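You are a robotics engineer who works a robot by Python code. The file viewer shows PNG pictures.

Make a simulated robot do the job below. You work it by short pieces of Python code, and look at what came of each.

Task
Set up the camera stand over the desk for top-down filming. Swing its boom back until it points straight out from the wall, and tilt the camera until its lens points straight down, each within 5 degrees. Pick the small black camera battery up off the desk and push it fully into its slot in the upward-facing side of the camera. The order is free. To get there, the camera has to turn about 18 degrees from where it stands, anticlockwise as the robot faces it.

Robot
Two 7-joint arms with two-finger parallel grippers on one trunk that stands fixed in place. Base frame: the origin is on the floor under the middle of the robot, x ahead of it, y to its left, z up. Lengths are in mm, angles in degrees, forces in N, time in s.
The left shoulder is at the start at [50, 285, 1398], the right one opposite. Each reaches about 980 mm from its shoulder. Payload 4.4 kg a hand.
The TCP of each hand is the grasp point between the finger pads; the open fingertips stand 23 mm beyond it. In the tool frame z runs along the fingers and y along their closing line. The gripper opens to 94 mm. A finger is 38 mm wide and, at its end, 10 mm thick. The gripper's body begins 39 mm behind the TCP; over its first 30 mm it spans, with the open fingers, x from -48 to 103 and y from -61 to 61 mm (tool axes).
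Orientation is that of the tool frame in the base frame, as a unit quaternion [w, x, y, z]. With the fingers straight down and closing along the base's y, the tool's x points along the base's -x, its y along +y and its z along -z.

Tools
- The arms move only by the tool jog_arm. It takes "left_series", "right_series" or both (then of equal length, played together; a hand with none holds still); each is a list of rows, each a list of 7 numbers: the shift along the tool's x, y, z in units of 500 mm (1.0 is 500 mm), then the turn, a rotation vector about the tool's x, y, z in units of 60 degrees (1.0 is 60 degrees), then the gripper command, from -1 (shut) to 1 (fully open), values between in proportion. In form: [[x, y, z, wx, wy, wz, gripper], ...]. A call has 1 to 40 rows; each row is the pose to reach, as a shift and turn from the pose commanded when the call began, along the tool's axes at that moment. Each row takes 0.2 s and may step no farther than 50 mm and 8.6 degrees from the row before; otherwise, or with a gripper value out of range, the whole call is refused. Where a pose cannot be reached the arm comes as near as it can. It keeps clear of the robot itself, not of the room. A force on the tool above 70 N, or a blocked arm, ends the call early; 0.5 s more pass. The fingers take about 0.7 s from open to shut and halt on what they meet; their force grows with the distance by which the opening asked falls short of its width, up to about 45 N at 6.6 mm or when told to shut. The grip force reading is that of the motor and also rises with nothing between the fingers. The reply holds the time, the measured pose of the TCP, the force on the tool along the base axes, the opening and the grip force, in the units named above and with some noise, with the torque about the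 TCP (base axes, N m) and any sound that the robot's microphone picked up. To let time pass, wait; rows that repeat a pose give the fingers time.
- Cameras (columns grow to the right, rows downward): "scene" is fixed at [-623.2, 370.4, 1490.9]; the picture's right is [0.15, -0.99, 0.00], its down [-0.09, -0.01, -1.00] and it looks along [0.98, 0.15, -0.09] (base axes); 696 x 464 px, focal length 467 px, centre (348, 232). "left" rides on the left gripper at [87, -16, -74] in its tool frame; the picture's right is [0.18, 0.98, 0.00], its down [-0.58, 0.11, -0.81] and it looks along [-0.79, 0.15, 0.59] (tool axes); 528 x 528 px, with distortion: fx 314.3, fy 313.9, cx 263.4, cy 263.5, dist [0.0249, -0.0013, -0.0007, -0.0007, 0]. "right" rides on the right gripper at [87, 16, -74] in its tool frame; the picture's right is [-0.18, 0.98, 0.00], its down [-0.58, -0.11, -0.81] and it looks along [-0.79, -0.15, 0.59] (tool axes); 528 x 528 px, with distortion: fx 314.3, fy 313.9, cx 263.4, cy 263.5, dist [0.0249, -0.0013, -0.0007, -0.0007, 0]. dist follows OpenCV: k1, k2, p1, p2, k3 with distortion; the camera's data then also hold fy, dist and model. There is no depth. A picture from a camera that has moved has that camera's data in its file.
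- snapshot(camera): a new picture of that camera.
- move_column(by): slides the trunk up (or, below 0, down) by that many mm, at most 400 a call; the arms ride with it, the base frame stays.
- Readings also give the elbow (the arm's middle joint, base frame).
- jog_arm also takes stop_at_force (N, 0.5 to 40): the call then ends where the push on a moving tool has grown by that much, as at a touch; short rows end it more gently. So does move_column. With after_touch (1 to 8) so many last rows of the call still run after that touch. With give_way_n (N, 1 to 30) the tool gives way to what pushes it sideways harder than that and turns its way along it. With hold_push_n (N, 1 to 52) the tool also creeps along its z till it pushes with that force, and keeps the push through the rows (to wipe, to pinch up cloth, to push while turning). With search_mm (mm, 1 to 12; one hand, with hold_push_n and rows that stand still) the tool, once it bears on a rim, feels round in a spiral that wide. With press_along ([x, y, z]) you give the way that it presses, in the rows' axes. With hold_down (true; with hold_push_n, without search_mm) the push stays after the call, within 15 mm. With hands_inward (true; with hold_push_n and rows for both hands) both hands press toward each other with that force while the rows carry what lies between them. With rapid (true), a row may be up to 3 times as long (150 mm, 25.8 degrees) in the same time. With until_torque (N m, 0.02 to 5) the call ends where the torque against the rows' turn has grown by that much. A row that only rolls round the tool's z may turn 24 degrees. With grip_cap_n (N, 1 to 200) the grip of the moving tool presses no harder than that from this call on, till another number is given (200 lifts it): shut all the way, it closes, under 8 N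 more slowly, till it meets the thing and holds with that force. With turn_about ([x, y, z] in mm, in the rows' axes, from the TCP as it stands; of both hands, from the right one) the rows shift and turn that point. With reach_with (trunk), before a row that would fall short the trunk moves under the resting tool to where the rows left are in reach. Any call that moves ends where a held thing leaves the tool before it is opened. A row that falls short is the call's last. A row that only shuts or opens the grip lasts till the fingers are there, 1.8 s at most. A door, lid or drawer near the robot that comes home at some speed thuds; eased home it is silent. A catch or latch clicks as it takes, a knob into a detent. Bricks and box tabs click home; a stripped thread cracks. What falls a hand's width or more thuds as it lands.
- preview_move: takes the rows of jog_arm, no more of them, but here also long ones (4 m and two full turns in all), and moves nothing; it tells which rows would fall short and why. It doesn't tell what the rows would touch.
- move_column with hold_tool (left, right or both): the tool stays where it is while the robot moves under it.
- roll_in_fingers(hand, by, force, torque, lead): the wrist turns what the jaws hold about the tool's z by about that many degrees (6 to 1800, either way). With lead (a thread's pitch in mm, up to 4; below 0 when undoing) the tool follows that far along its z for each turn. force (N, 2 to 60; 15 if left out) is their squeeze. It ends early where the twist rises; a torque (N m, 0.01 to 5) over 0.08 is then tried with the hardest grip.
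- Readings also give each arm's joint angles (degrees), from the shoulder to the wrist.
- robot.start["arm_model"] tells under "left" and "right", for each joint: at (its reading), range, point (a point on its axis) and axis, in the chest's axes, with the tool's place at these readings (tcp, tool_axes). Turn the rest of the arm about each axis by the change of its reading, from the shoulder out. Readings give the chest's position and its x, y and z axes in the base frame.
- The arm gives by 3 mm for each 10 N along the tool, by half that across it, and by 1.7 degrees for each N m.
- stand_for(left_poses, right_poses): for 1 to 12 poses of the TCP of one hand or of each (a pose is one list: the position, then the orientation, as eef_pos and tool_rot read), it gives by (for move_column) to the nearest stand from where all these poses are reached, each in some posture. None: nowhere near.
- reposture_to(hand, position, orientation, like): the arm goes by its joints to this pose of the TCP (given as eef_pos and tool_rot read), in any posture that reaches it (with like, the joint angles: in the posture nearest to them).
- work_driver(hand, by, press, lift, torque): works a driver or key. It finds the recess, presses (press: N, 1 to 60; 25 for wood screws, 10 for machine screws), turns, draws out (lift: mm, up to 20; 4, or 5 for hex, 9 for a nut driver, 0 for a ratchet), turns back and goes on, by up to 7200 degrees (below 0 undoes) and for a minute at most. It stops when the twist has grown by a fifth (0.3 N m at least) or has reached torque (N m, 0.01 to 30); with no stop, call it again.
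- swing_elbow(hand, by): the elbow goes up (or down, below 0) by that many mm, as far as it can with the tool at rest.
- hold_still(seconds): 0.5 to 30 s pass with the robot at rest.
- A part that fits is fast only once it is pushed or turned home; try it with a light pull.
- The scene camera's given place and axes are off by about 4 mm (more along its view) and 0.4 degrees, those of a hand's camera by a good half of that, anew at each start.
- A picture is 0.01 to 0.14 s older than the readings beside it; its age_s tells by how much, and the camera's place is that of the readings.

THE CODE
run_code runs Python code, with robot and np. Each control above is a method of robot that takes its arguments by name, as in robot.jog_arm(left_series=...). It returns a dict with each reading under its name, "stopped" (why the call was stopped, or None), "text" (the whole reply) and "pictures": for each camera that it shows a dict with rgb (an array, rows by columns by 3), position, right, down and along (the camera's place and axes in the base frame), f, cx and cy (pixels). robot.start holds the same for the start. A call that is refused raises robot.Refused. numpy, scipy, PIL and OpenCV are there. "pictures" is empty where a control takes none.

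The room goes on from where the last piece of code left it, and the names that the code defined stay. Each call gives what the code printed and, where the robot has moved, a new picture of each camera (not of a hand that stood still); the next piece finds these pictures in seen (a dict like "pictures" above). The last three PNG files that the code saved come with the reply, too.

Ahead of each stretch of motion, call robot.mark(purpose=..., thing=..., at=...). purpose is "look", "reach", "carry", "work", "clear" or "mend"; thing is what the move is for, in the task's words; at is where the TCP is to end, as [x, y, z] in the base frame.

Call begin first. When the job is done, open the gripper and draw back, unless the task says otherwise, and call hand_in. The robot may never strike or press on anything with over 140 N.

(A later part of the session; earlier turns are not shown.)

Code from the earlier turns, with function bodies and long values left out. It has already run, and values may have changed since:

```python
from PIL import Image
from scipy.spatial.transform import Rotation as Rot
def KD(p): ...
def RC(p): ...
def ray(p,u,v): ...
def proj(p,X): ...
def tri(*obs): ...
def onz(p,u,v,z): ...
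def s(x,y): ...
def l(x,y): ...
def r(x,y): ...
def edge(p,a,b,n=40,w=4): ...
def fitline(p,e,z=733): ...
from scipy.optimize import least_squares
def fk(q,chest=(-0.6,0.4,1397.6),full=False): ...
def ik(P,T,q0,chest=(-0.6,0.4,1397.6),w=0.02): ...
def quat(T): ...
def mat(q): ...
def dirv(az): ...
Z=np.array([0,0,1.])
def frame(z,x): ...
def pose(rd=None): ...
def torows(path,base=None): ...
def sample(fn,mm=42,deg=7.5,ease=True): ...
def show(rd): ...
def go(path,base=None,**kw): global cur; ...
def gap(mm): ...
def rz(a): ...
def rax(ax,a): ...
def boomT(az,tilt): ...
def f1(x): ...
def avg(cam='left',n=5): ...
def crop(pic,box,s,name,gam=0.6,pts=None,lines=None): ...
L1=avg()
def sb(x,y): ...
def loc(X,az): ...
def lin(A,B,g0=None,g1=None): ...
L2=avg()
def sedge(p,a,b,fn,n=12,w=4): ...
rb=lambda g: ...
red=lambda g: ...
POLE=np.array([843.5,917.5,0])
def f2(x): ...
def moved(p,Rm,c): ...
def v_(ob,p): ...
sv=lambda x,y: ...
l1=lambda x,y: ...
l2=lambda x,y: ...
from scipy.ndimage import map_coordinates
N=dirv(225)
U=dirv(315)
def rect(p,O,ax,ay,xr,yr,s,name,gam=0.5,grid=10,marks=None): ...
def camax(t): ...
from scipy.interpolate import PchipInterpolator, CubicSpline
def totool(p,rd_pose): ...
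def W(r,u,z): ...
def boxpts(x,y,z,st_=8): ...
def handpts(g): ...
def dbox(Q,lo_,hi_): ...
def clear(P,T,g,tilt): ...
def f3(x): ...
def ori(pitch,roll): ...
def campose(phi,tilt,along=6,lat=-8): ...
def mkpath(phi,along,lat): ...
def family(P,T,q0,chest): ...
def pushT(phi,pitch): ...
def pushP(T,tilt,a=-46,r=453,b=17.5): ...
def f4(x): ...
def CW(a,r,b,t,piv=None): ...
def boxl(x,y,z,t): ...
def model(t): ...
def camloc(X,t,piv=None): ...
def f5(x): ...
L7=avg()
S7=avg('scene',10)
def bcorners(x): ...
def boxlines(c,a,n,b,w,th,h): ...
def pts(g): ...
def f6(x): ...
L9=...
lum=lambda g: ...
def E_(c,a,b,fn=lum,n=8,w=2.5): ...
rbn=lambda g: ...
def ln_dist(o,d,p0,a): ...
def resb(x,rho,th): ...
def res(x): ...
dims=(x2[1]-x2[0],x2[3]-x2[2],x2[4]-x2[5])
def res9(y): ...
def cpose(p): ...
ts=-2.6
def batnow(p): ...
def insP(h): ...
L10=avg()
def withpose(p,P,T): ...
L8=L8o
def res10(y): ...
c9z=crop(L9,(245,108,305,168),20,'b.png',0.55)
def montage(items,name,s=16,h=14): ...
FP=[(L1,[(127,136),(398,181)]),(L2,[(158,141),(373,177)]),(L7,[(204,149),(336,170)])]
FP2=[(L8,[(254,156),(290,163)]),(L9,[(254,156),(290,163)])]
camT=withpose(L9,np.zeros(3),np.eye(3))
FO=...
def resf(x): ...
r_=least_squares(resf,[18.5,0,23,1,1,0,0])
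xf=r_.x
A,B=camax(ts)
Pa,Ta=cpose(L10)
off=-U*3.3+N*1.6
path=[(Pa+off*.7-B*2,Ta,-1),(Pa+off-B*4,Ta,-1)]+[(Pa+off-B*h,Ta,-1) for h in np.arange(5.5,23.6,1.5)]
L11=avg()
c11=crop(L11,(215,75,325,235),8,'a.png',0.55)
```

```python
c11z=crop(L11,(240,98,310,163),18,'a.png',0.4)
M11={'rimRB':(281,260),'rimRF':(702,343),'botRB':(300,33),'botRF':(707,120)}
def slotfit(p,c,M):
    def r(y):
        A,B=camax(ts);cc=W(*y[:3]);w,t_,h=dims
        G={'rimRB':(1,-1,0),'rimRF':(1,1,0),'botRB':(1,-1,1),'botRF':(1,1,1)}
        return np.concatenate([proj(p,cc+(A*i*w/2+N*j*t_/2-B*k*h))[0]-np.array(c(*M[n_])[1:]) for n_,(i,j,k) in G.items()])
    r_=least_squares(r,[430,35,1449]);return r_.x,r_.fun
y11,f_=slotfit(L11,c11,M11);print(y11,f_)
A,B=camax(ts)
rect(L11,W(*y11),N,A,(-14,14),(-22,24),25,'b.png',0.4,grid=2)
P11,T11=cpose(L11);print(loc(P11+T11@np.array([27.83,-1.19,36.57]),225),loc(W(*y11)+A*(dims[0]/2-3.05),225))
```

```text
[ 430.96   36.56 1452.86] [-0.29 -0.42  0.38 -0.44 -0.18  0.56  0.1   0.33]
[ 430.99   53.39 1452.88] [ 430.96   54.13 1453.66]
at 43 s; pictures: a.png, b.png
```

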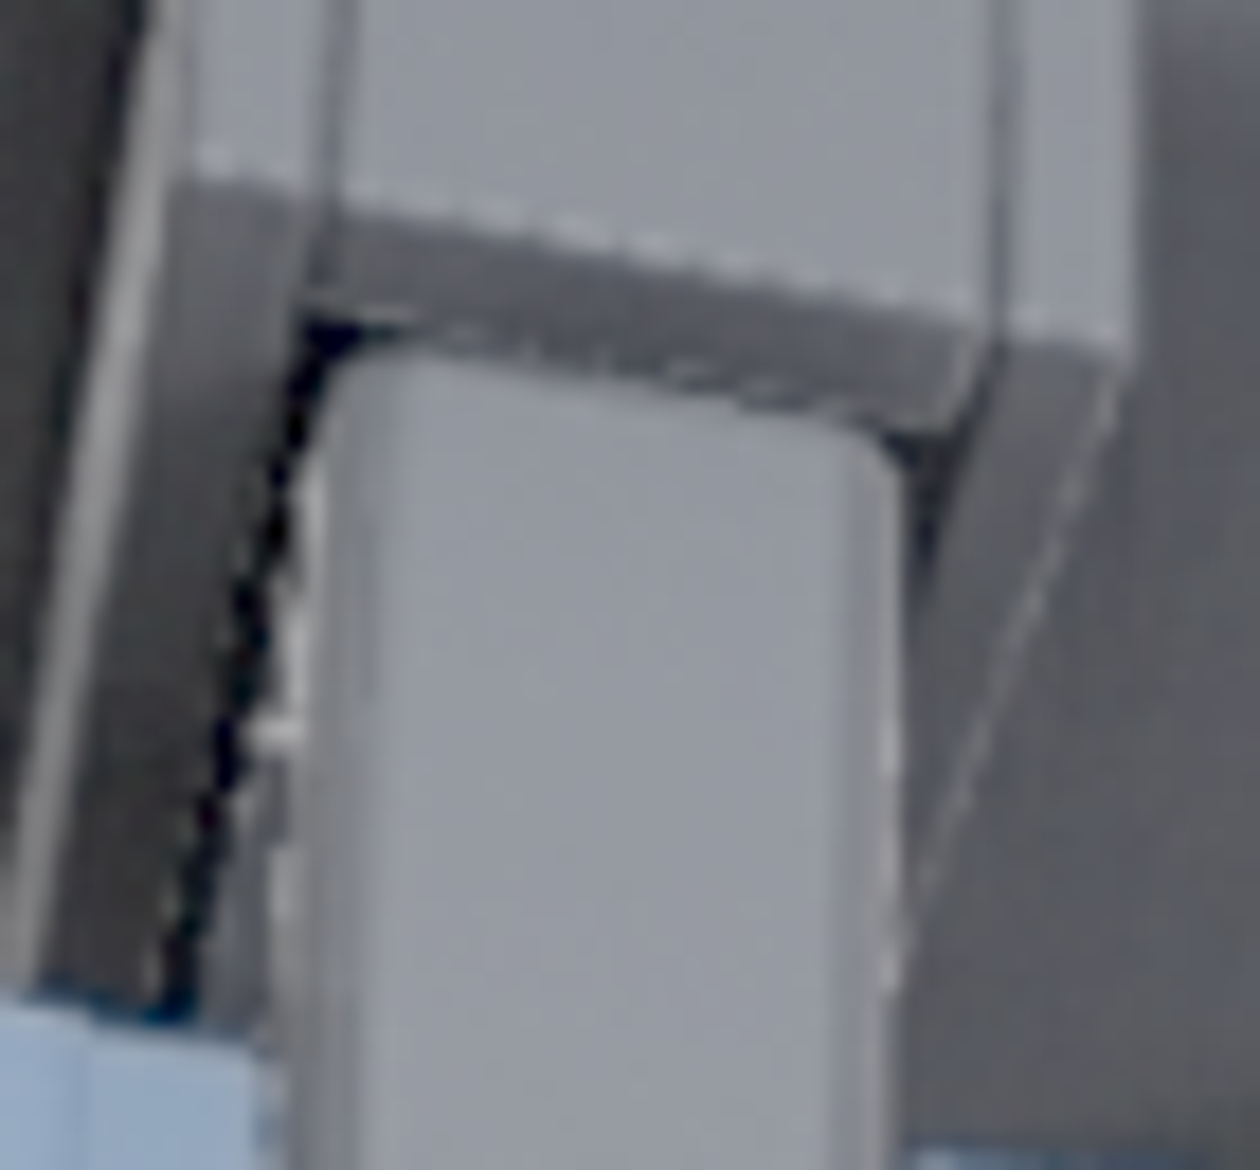

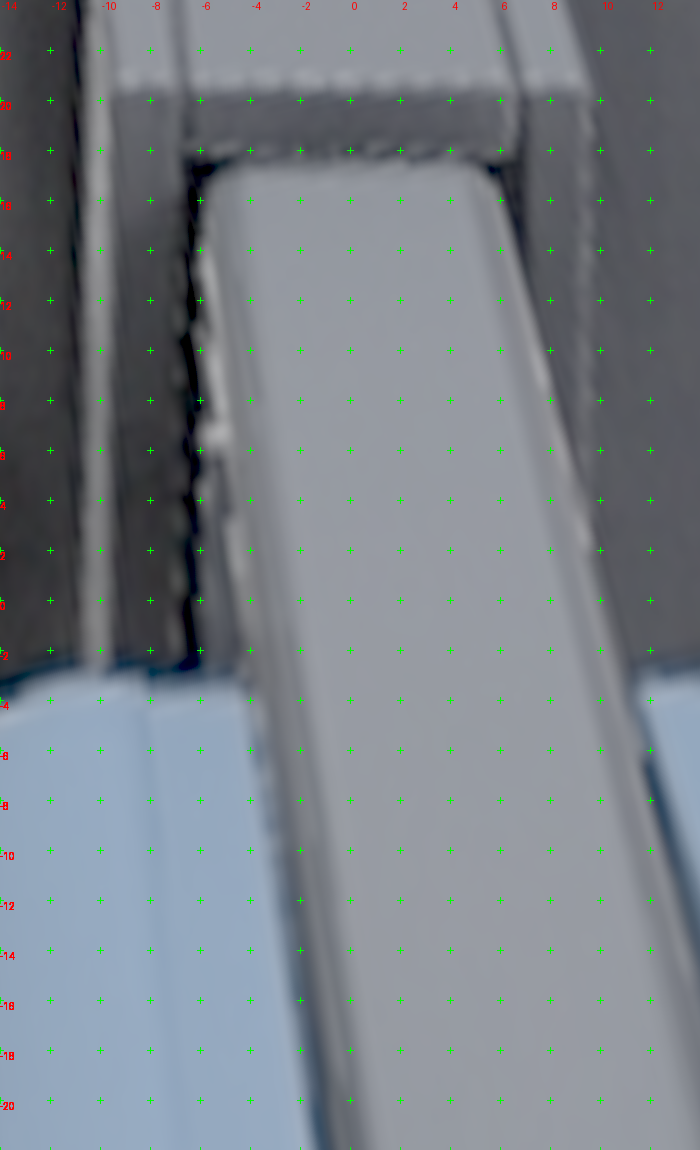

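```python
Pa,Ta=cpose(L11)
off=-A*1.5+N*0.15
path=[(Pa+off*.7,Ta,-1),(Pa+off-B*.4,Ta,-1)]+[(Pa+off-B*h,Ta,-1) for h in np.arange(1.4,16,1.2)]
robot.mark(purpose="work",thing="camera battery",at=path[-1][0].tolist())
rd=go(path,base=(Pa,Ta),stop_at_force=4.5)
L12=avg();print(loc(cpose(L12)[0],225)-loc(Pa,225),loc(pose()[0],225)-loc(np.array([563.1,587.2,1491.9]),225))
c12=crop(L12,(215,75,325,235),8,'a.png',0.55)
```

```text
{'stopped': "stopped in row 12 (left hand): the force on the tool changed by as much as was asked; the commanded pose now lies on the row's line, as far along as the tool got", 'time_s': 45.6, 'left_eef_pos': [562.0, 588.6, 1481.7], 'left_tool_rot': [-0.043, 0.92, -0.378, -0.097], 'left_wrist_force': [0.4, 0.0, -0.1], 'left_torque': [0.03, 0.0, 0.0], 'left_finger_gap': 11.0, 'left_gripper_force': 29.9, 'left_joint angles': [137.2, 61.4, -123.6, 80.7, -77.6, 112.7, -31.9], 'left_elbow': [205.1, 647.0, 1549.0], "left joints allow a turn about the tool's z of": [140.0, -200.0], 'chest position': [-0.8, 0.8, 1396.1]}
["left joints allow a turn about the tool's z of: [140.0, -200.0]", "stopped in row 12 (left hand): the force on the tool changed by as much as was asked; the commanded pose now lies on the row's line, as far along as the tool got"]
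[ -0.9   -0.21 -10.81] [ -0.21  -1.77 -10.2 ]
at 46 s; pictures: scene, left, a.png
```

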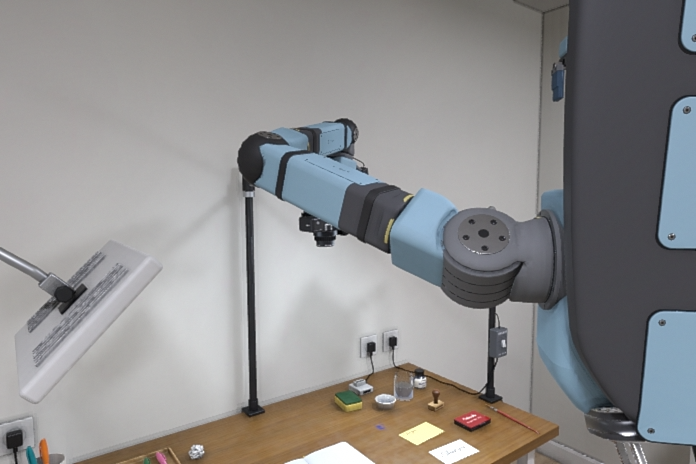

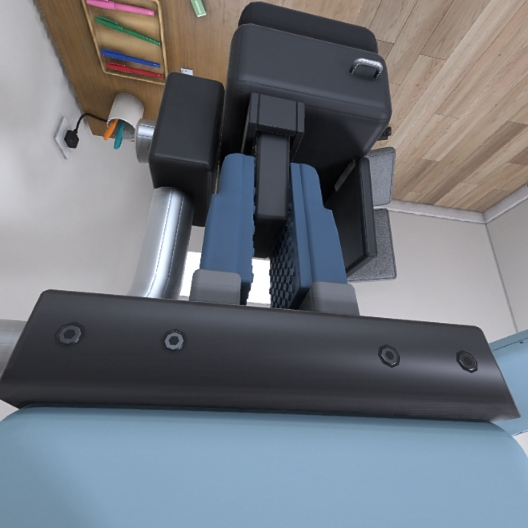

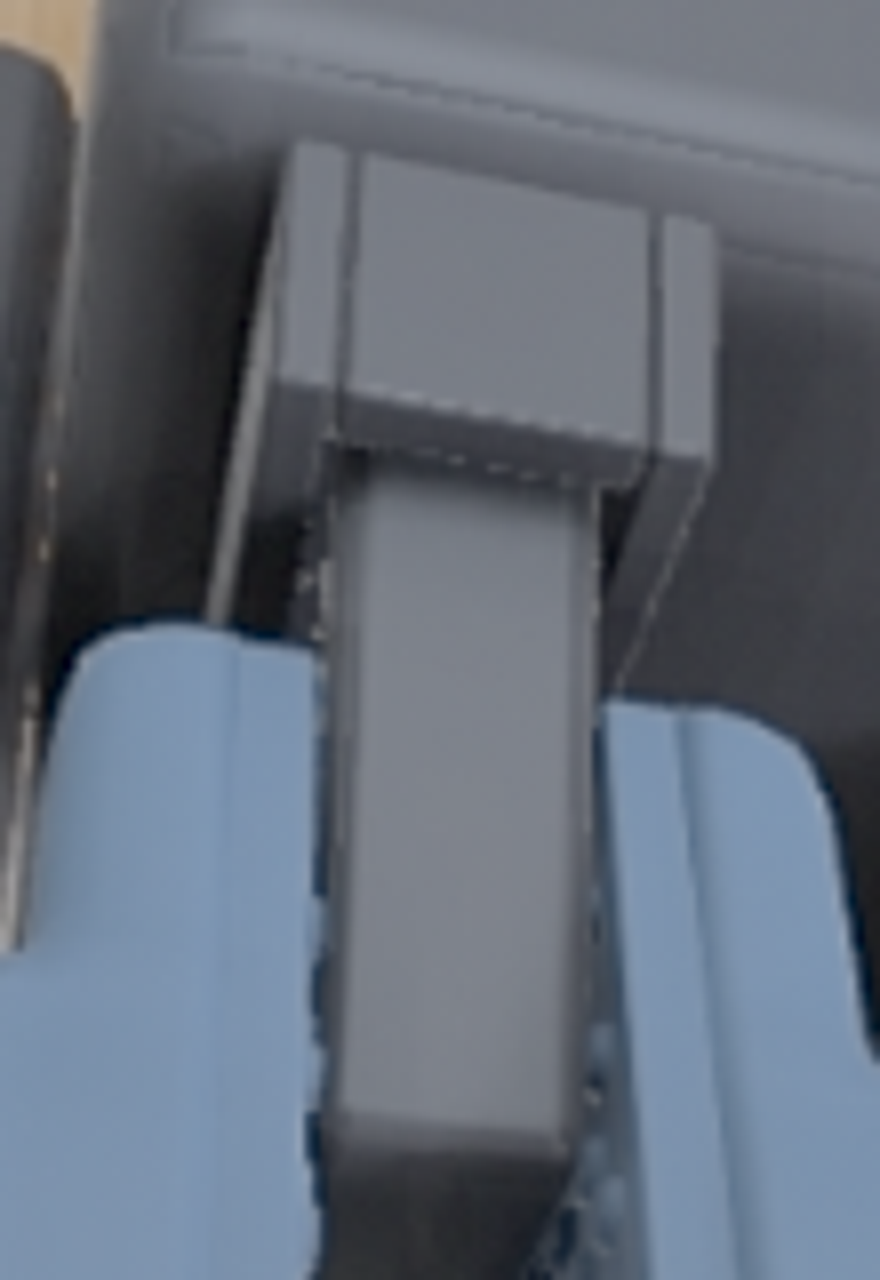

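```python
def depth_in(p,y):
    P,T=cpose(p);Xb=P+T@np.array([27.83,-1.19,36.57]);return (W(*y)-Xb)@B
M12={'rimRB':(272,378),'rimRF':(716,460),'botRB':(292,138),'botRF':(722,222)}
y12,f_=slotfit(L12,c12,M12);print(y12,f_,depth_in(L11,y11),depth_in(L12,y12))
Pa,Ta=cpose(L12)
path=[(Pa-B*h,Ta,-1) for h in (1,2,3,3.8,3.8,3.8,3.8)]
robot.mark(purpose="work",thing="camera battery",at=path[-1][0].tolist())
rd=go(path,base=(Pa,Ta))
L13=avg();print(loc(cpose(L13)[0],225)-loc(Pa,225),loc(pose()[0],225)-loc(np.array([562.0,588.6,1481.7]),225))
c13=crop(L13,(215,75,325,235),8,'a.png',0.55)
```

```text
[ 430.07   38.5  1451.38] [-0.2  -0.4   0.44 -0.26 -0.12  0.22 -0.12  0.47] 0.7501565985892218 9.951875490089773
{'stopped': None, 'time_s': 47.0, 'left_eef_pos': [562.4, 587.7, 1481.9], 'left_tool_rot': [-0.045, 0.919, -0.379, -0.096], 'left_wrist_force': [1.2, 1.8, 4.9], 'left_mean force': [1.52, 1.78, 5.09], 'left_torque': [0.09, -0.02, 0.04], 'left_finger_gap': 11.0, 'left_gripper_force': 30.1, 'left_joint angles': [137.1, 61.4, -123.5, 80.9, -77.8, 112.5, -31.8], 'left_elbow': [204.6, 651.3, 1545.1], "left joints allow a turn about the tool's z of": [140.0, -200.0], 'chest position': [-1.2, 0.6, 1396.1]}
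["left joints allow a turn about the tool's z of: [140.0, -200.0]"]
[ 1.13  0.75 -0.77] [0.35 0.92 0.2 ]
at 47 s; pictures: scene, a.png
```

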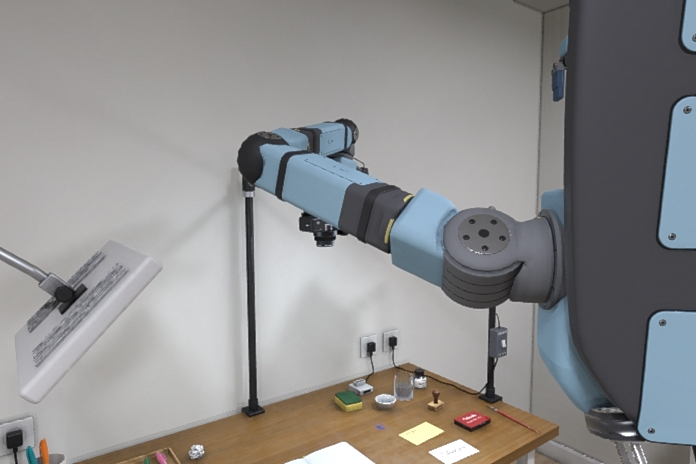

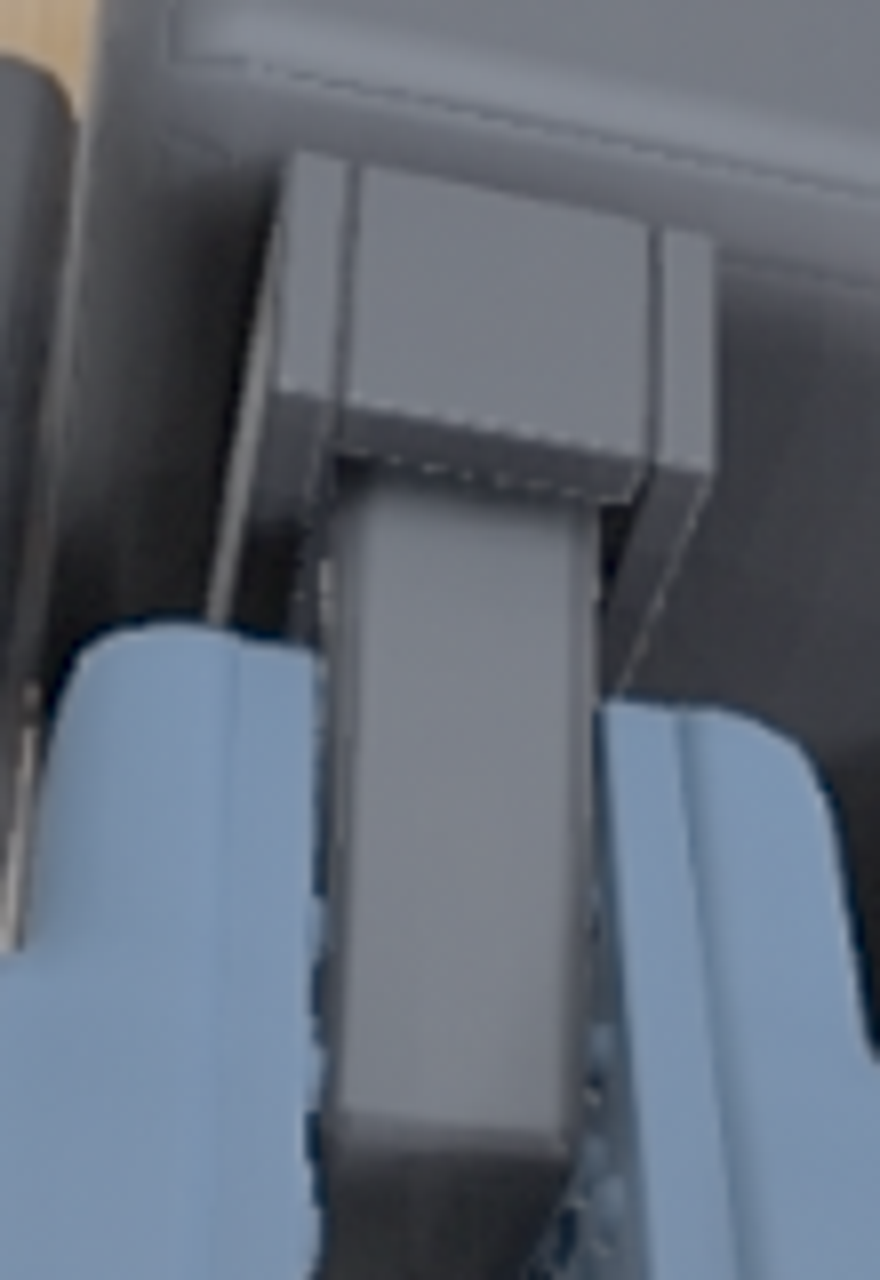

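```python
Pa,Ta=cpose(L13)
path=[(Pa-B*h-N*h*.3,Ta,-1) for h in (1,2,3,3,3,3)]
robot.mark(purpose="work",thing="camera battery",at=path[-1][0].tolist())
rd=go(path,base=(Pa,Ta))
L14=avg();print(loc(cpose(L14)[0],225)-loc(Pa,225),loc(pose()[0],225)-loc(np.array([562.4,587.7,1481.9]),225))
c14=crop(L14,(215,75,325,235),8,'a.png',0.55)
```

```text
{'stopped': None, 'time_s': 48.3, 'left_eef_pos': [562.8, 588.1, 1479.1], 'left_tool_rot': [-0.044, 0.919, -0.379, -0.096], 'left_wrist_force': [1.2, 2.6, 4.8], 'left_mean force': [1.15, 1.84, 4.63], 'left_torque': [0.06, -0.09, -0.01], 'left_finger_gap': 11.0, 'left_gripper_force': 29.4, 'left_joint angles': [136.9, 61.6, -123.6, 81.1, -77.9, 112.3, -31.7], 'left_elbow': [201.2, 645.8, 1547.4], "left joints allow a turn about the tool's z of": [140.0, -200.0], 'chest position': [-1.1, 0.6, 1396.1]}
["left joints allow a turn about the tool's z of: [140.0, -200.0]", 'heard: snap']
[-0.77 -0.63 -3.36] [-0.57  0.   -2.8 ]
at 48 s; pictures: scene, left, a.png
```

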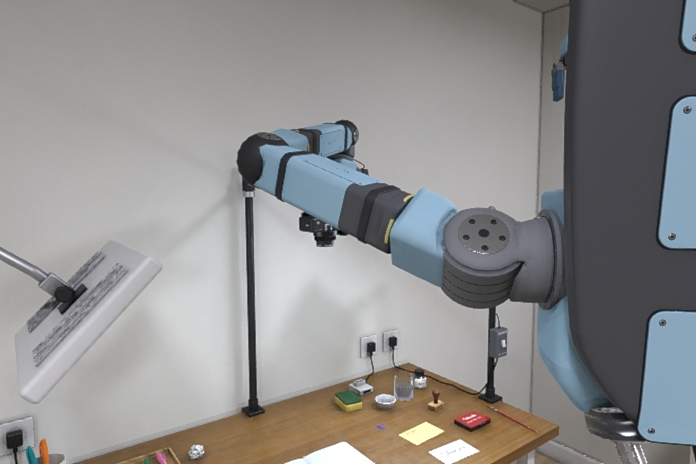

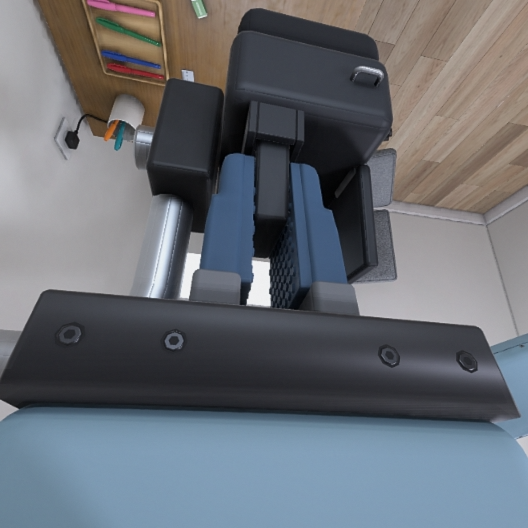

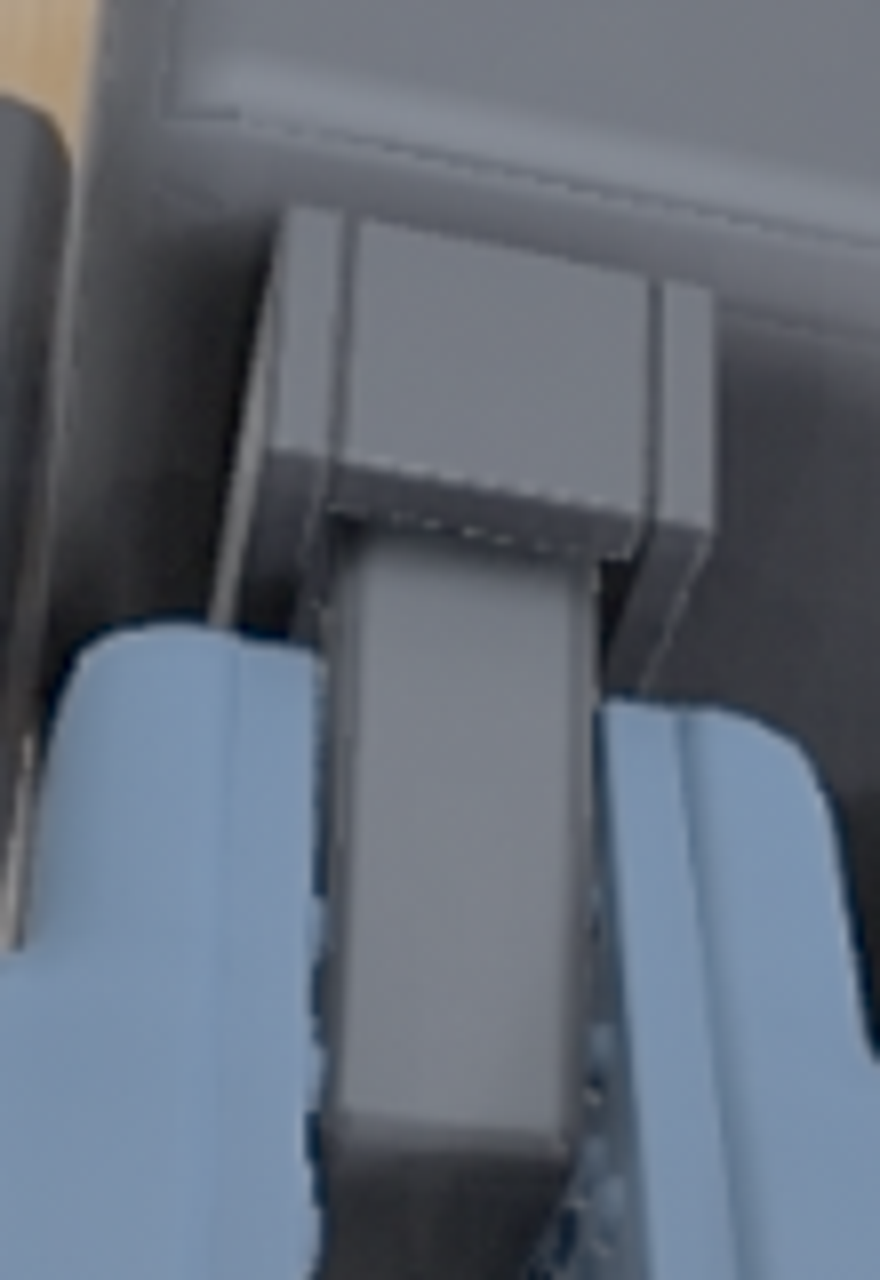

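```python
M14={'rimRB':(264,446),'rimRF':(716,528),'botRB':(285,203),'botRF':(718,286)}
y14,f_=slotfit(L14,c14,M14);print(y14,f_,depth_in(L14,y14))
S14=avg('scene',10)
A0,B0=camax(0)
rect(S14,POLE+N*475+Z*1410,A0,B0,(-110,80),(-80,80),6,'b.png')
# compare the unoccluded part with the earlier scene picture
def warp_cost(x,Sa,Sb,mask_box=(298,226,336,250)):
    ys,xs_=np.mgrid[mask_box[1]:mask_box[3],mask_box[0]:mask_box[2]].astype(float)
    m=ys>226+(xs_-318)*.45
    c=np.array([324,222.]);t=np.radians(x[0]);dx,dy=xs_-c[0],ys-c[1]
    u=c[0]+dx*np.cos(t)-dy*np.sin(t)+x[1];v=c[1]+dx*np.sin(t)+dy*np.cos(t)+x[2]
    a=Sa['rgb'].mean(2);b=Sb['rgb'].mean(2)
    return (map_coordinates(b,[v,u],order=3)*x[3]+x[4]-a[ys.astype(int),xs_.astype(int)])[m]
r_=least_squares(warp_cost,[0.01,0.01,0.01,1,0],args=(S7,S14),loss='soft_l1',f_scale=5,diff_step=None);print(r_.x)
```

```text
[ 430.19   38.28 1450.74] [-0.21 -0.37  0.02 -0.11  0.03  0.01  0.17  0.51] 13.456236652999346
[0.39 0.13 0.01 1.   1.37]
at 48 s; pictures: b.png
```

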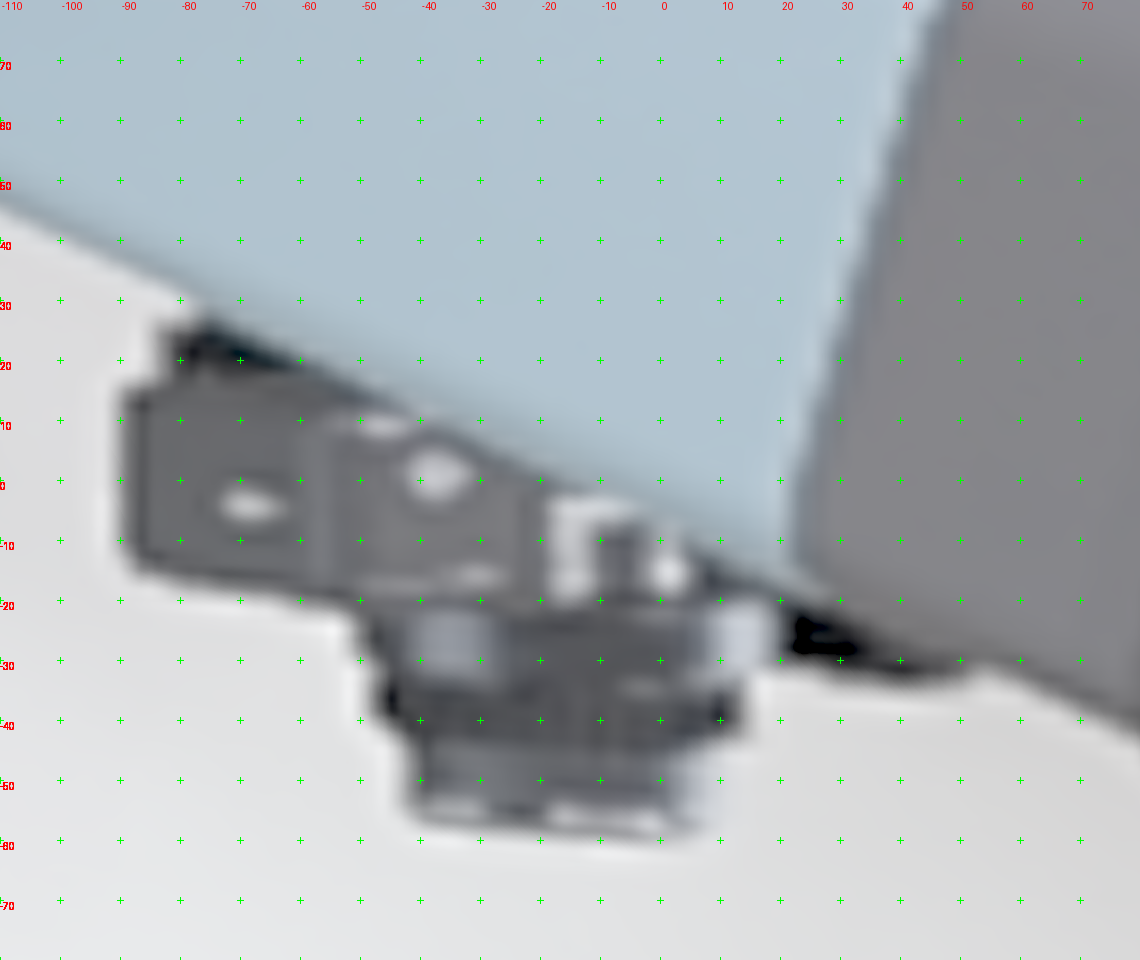

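```python
Pa,Ta=cpose(L14);PV=W(0,-0.8,1412)
def f7(x):
    Rr=rax(-N,2.5*x);return PV+Rr@(Pa-PV)-Z*1.8*min(1,x*1.5),Rr@Ta,-1
path=[f7(x) for x in (.25,.5,.75,1,1,1)]
robot.mark(purpose="work",thing="camera",at=path[-1][0].tolist())
rd=go(path,base=(Pa,Ta))
L15=avg();S15=avg('scene',10)
print(loc(cpose(L15)[0],225)-loc(Pa,225),np.degrees(Rot.from_matrix(cpose(L15)[1]@Ta.T).as_rotvec())@-N)
r_=least_squares(warp_cost,[0.01,0.01,0.01,1,0],args=(S7,S15),loss='soft_l1',f_scale=5);print(r_.x)
c15=crop(L15,(215,75,325,235),8,'a.png',0.55)
rect(S15,POLE+N*475+Z*1410,A0,B0,(-110,80),(-80,80),6,'b.png')
```

```text
{'stopped': None, 'time_s': 49.6, 'left_eef_pos': [564.8, 585.3, 1476.3], 'left_tool_rot': [-0.05, 0.916, -0.38, -0.118], 'left_wrist_force': [0.3, 1.7, 7.4], 'left_mean force': [-0.48, 2.02, 7.54], 'left_torque': [0.07, 0.07, 0.0], 'left_finger_gap': 11.0, 'left_gripper_force': 29.8, 'left_joint angles': [136.1, 60.3, -124.1, 80.5, -78.5, 113.4, -32.1], 'left_elbow': [213.9, 641.9, 1549.8], "left joints allow a turn about the tool's z of": [140.0, -200.0], 'chest position': [-0.2, -0.4, 1397.8]}
["left joints allow a turn about the tool's z of: [140.0, -200.0]"]
[ 0.65  3.42 -3.23] 2.6136210754818694
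[ 2.08  0.41 -0.11  0.99  3.82]
at 50 s; pictures: scene, a.png, b.png
```

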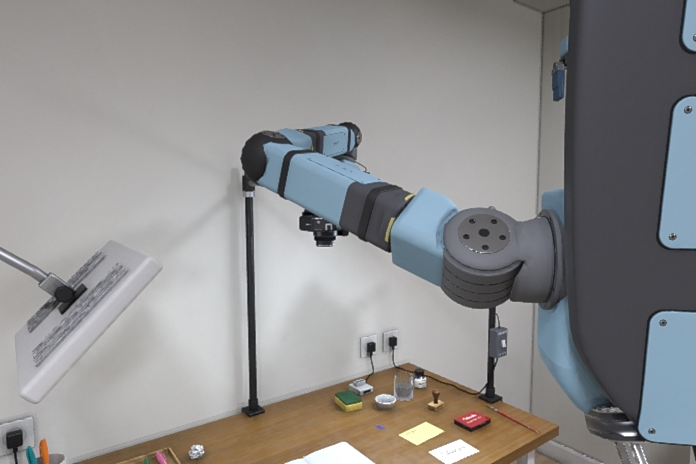

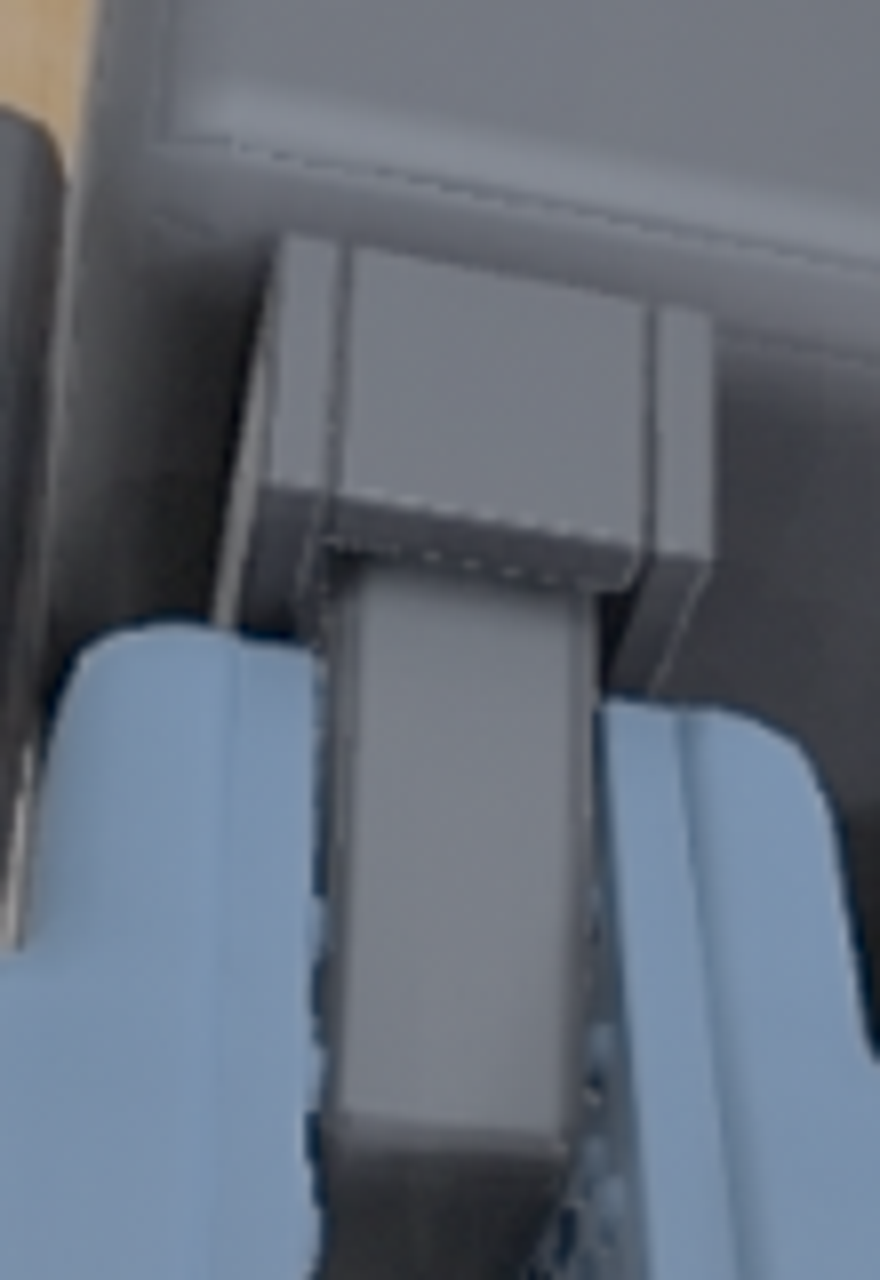

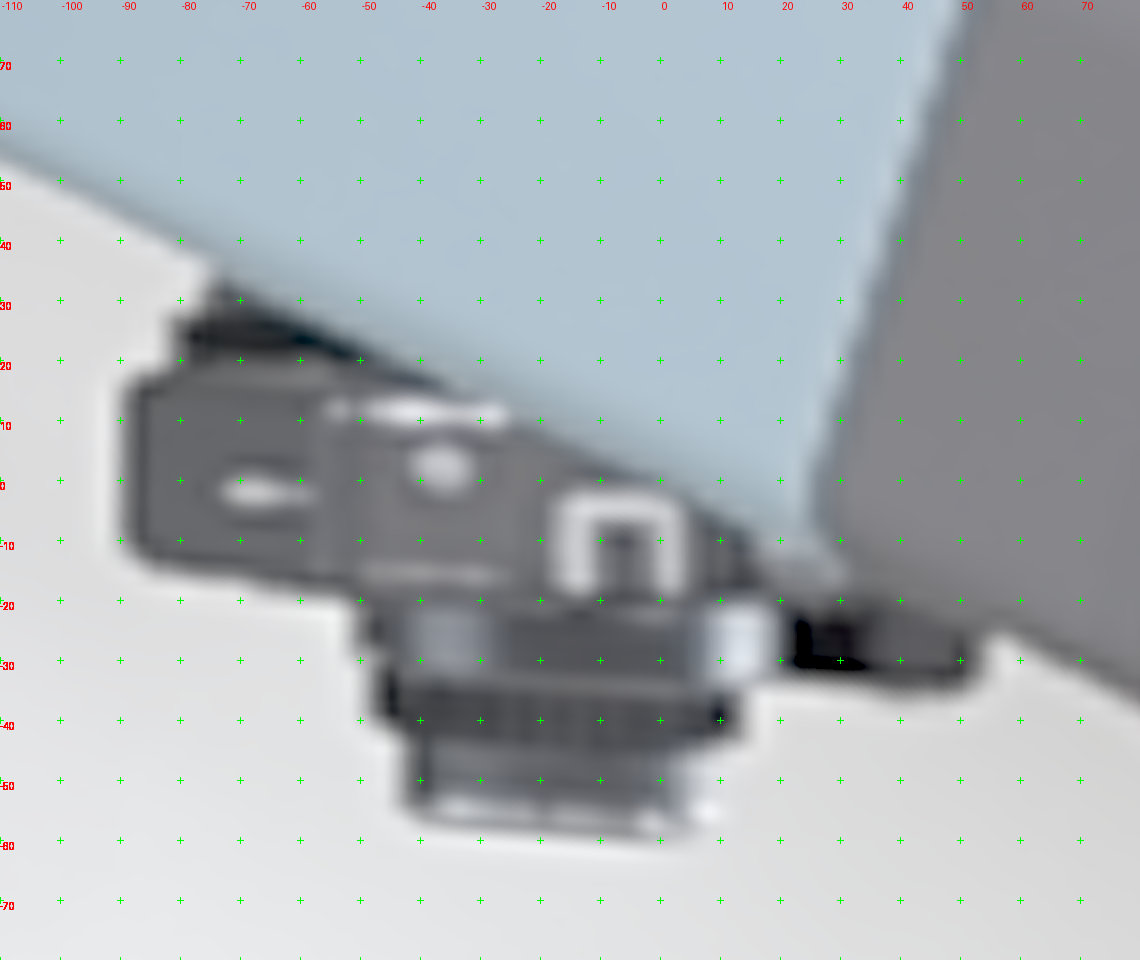

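```python
M15={'rimRB':(259,481),'rimRF':(715,559),'botRB':(281,232),'botRF':(714,314)}
ts=-0.6;A,B=camax(ts)
y15,f_=slotfit(L15,c15,M15);print(y15,f_,depth_in(L15,y15))
Pa,Ta=cpose(L15)
g_=gap(24)
robot.mark(purpose="clear",thing="camera battery",at=(Pa+Z*4).tolist())
P1=Pa+Z*4.2+N*0.5
rd=go([(Pa+Z*2.2,Ta,-1),(P1,Ta,-1),(P1,Ta,-1),(P1,Ta,g_)],base=(Pa,Ta))
L16=avg();c16=crop(L16,(215,75,325,275),6,'a.png',0.55)
Pa,Ta=cpose(L16);la=loc(Pa,225);print(la)
wp=np.array([la,la+[0,9,32],[455,105,1550],[520,150,1565]])
tt=np.r_[0,np.cumsum(np.linalg.norm(np.diff(wp,axis=0),axis=1))];sp=PchipInterpolator(tt/tt[-1],wp)
def f8(x):return W(*sp(x)),Ta,float(np.interp(x,[0,.35,1],[g_,g_,1]))
path=sample(f8,mm=32)
for P,T,g in path:print(loc(P,225).round(),round(g,2),clear(P,T,g,0))
print(robot.preview_move(left_series=torows(path,(Pa,Ta)))['text'])
```

```text
[ 431.07   40.14 1448.63] [-0.07 -0.35 -0.11 -0.07 -0.12  0.12  0.31  0.32] 14.915486922039008
{'stopped': None, 'time_s': 50.7, 'left_eef_pos': [565.8, 586.2, 1478.1], 'left_tool_rot': [-0.049, 0.916, -0.379, -0.118], 'left_wrist_force': [0.7, 0.3, -0.4], 'left_mean force': [-0.23, -0.78, -0.72], 'left_torque': [0.01, -0.03, -0.02], 'left_finger_gap': 23.9, 'left_gripper_force': 0.0, 'left_joint angles': [136.2, 60.3, -123.9, 80.3, -78.2, 113.7, -32.1], 'left_elbow': [212.9, 643.4, 1552.9], "left joints allow a turn about the tool's z of": [140.0, -200.0], 'chest position': [-0.8, -0.2, 1398.4]}
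["left joints allow a turn about the tool's z of: [140.0, -200.0]"]
[ 432.28   36.92 1479.34]
[ 432.   39. 1490.] -0.49 {'boom': 12, 'block': 19, 'body': 36, 'screen': 13, 'lens': 72, 'card': 51, 'rim': 19}
[ 432.   46. 1512.] -0.49 {'boom': 18, 'block': 42, 'body': 58, 'screen': 18, 'lens': 94, 'card': 73, 'rim': 41}
[ 438.   68. 1532.] -0.49 {'boom': 43, 'block': 67, 'body': 81, 'screen': 39, 'lens': 116, 'card': 102, 'rim': 64}
[ 449.   94. 1545.] -0.16 {'boom': 70, 'block': 90, 'body': 100, 'screen': 61, 'lens': 135, 'card': 129, 'rim': 83}
[ 466.  117. 1555.] 0.25 {'boom': 96, 'block': 112, 'body': 116, 'screen': 85, 'lens': 151, 'card': 153, 'rim': 99}
[ 490.  135. 1562.] 0.63 {'boom': 120, 'block': 131, 'body': 129, 'screen': 102, 'lens': 162, 'card': 171, 'rim': 113}
[ 510.  146. 1565.] 0.88 {'boom': 136, 'block': 144, 'body': 136, 'screen': 111, 'lens': 169, 'card': 182, 'rim': 121}
[ 520.  150. 1565.] 1.0 {'boom': 143, 'block': 149, 'body': 138, 'screen': 114, 'lens': 171, 'card': 186, 'rim': 124}
every row is in reach
at 51 s; pictures: scene, left, a.png
```

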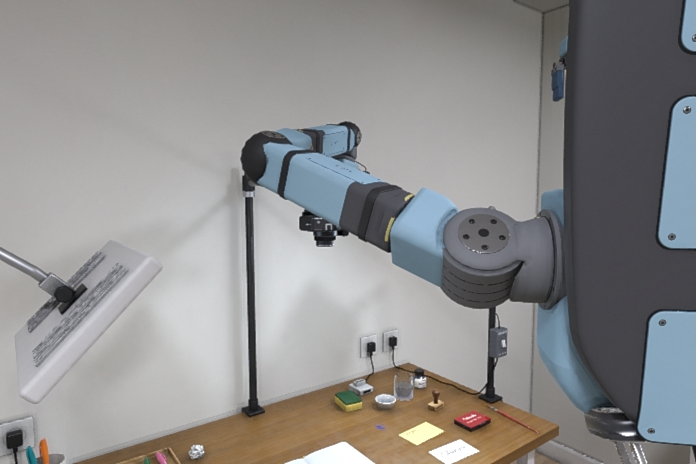

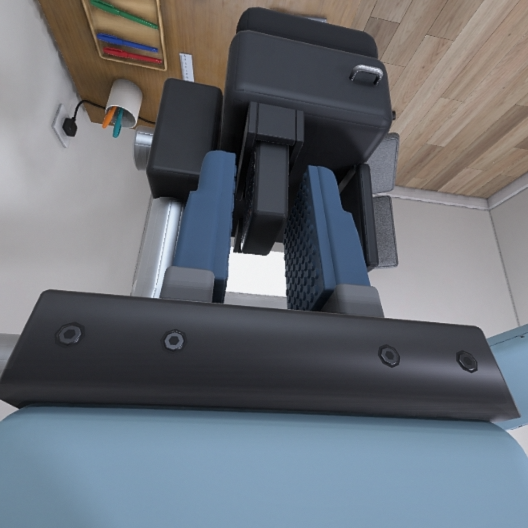

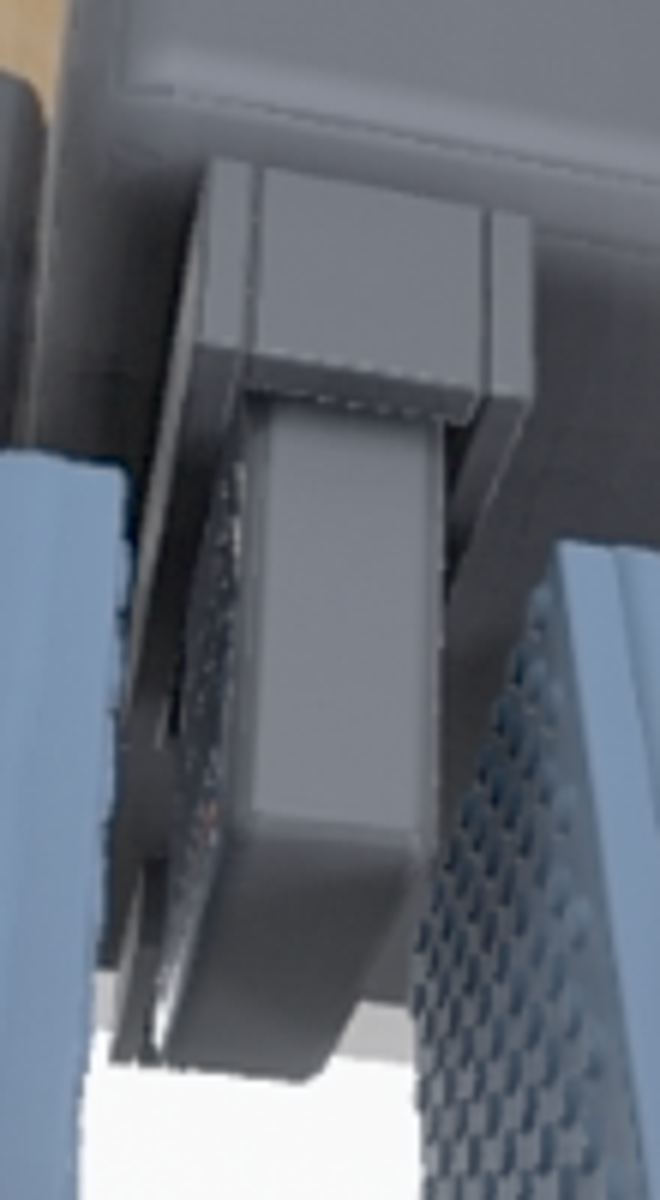

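```python
robot.mark(purpose="clear",thing="camera battery",at=path[-1][0].tolist())
rd=go(path,base=(Pa,Ta))
L17=avg();S17=avg('scene',10)
rect(S17,POLE+N*475+Z*1410,A0,B0,(-110,80),(-80,80),6,'b.png')
c17=crop(L17,(90,60,330,300),5,'a.png',0.55)
r_=least_squares(warp_cost,[0.01,0.01,0.01,1,0],args=(S7,S17),loss='soft_l1',f_scale=5);print(r_.x)
```

```text
{'stopped': None, 'time_s': 52.9, 'left_eef_pos': [583.7, 445.4, 1561.7], 'left_tool_rot': [-0.049, 0.916, -0.38, -0.118], 'left_wrist_force': [0.7, 0.3, 0.0], 'left_torque': [0.03, -0.02, -0.03], 'left_finger_gap': 93.9, 'left_gripper_force': 0.0, 'left_joint angles': [140.4, 45.1, -124.4, 78.4, -63.7, 115.4, -20.8], 'left_elbow': [255.2, 572.0, 1628.3], "left joints allow a turn about the tool's z of": [150.0, -200.0], 'chest position': [-0.5, -0.2, 1398.4]}
["left joints allow a turn about the tool's z of: [150.0, -200.0]"]
[ 1.99  0.39 -0.14  0.99  3.58]
at 53 s; pictures: scene, left, b.png, a.png
```

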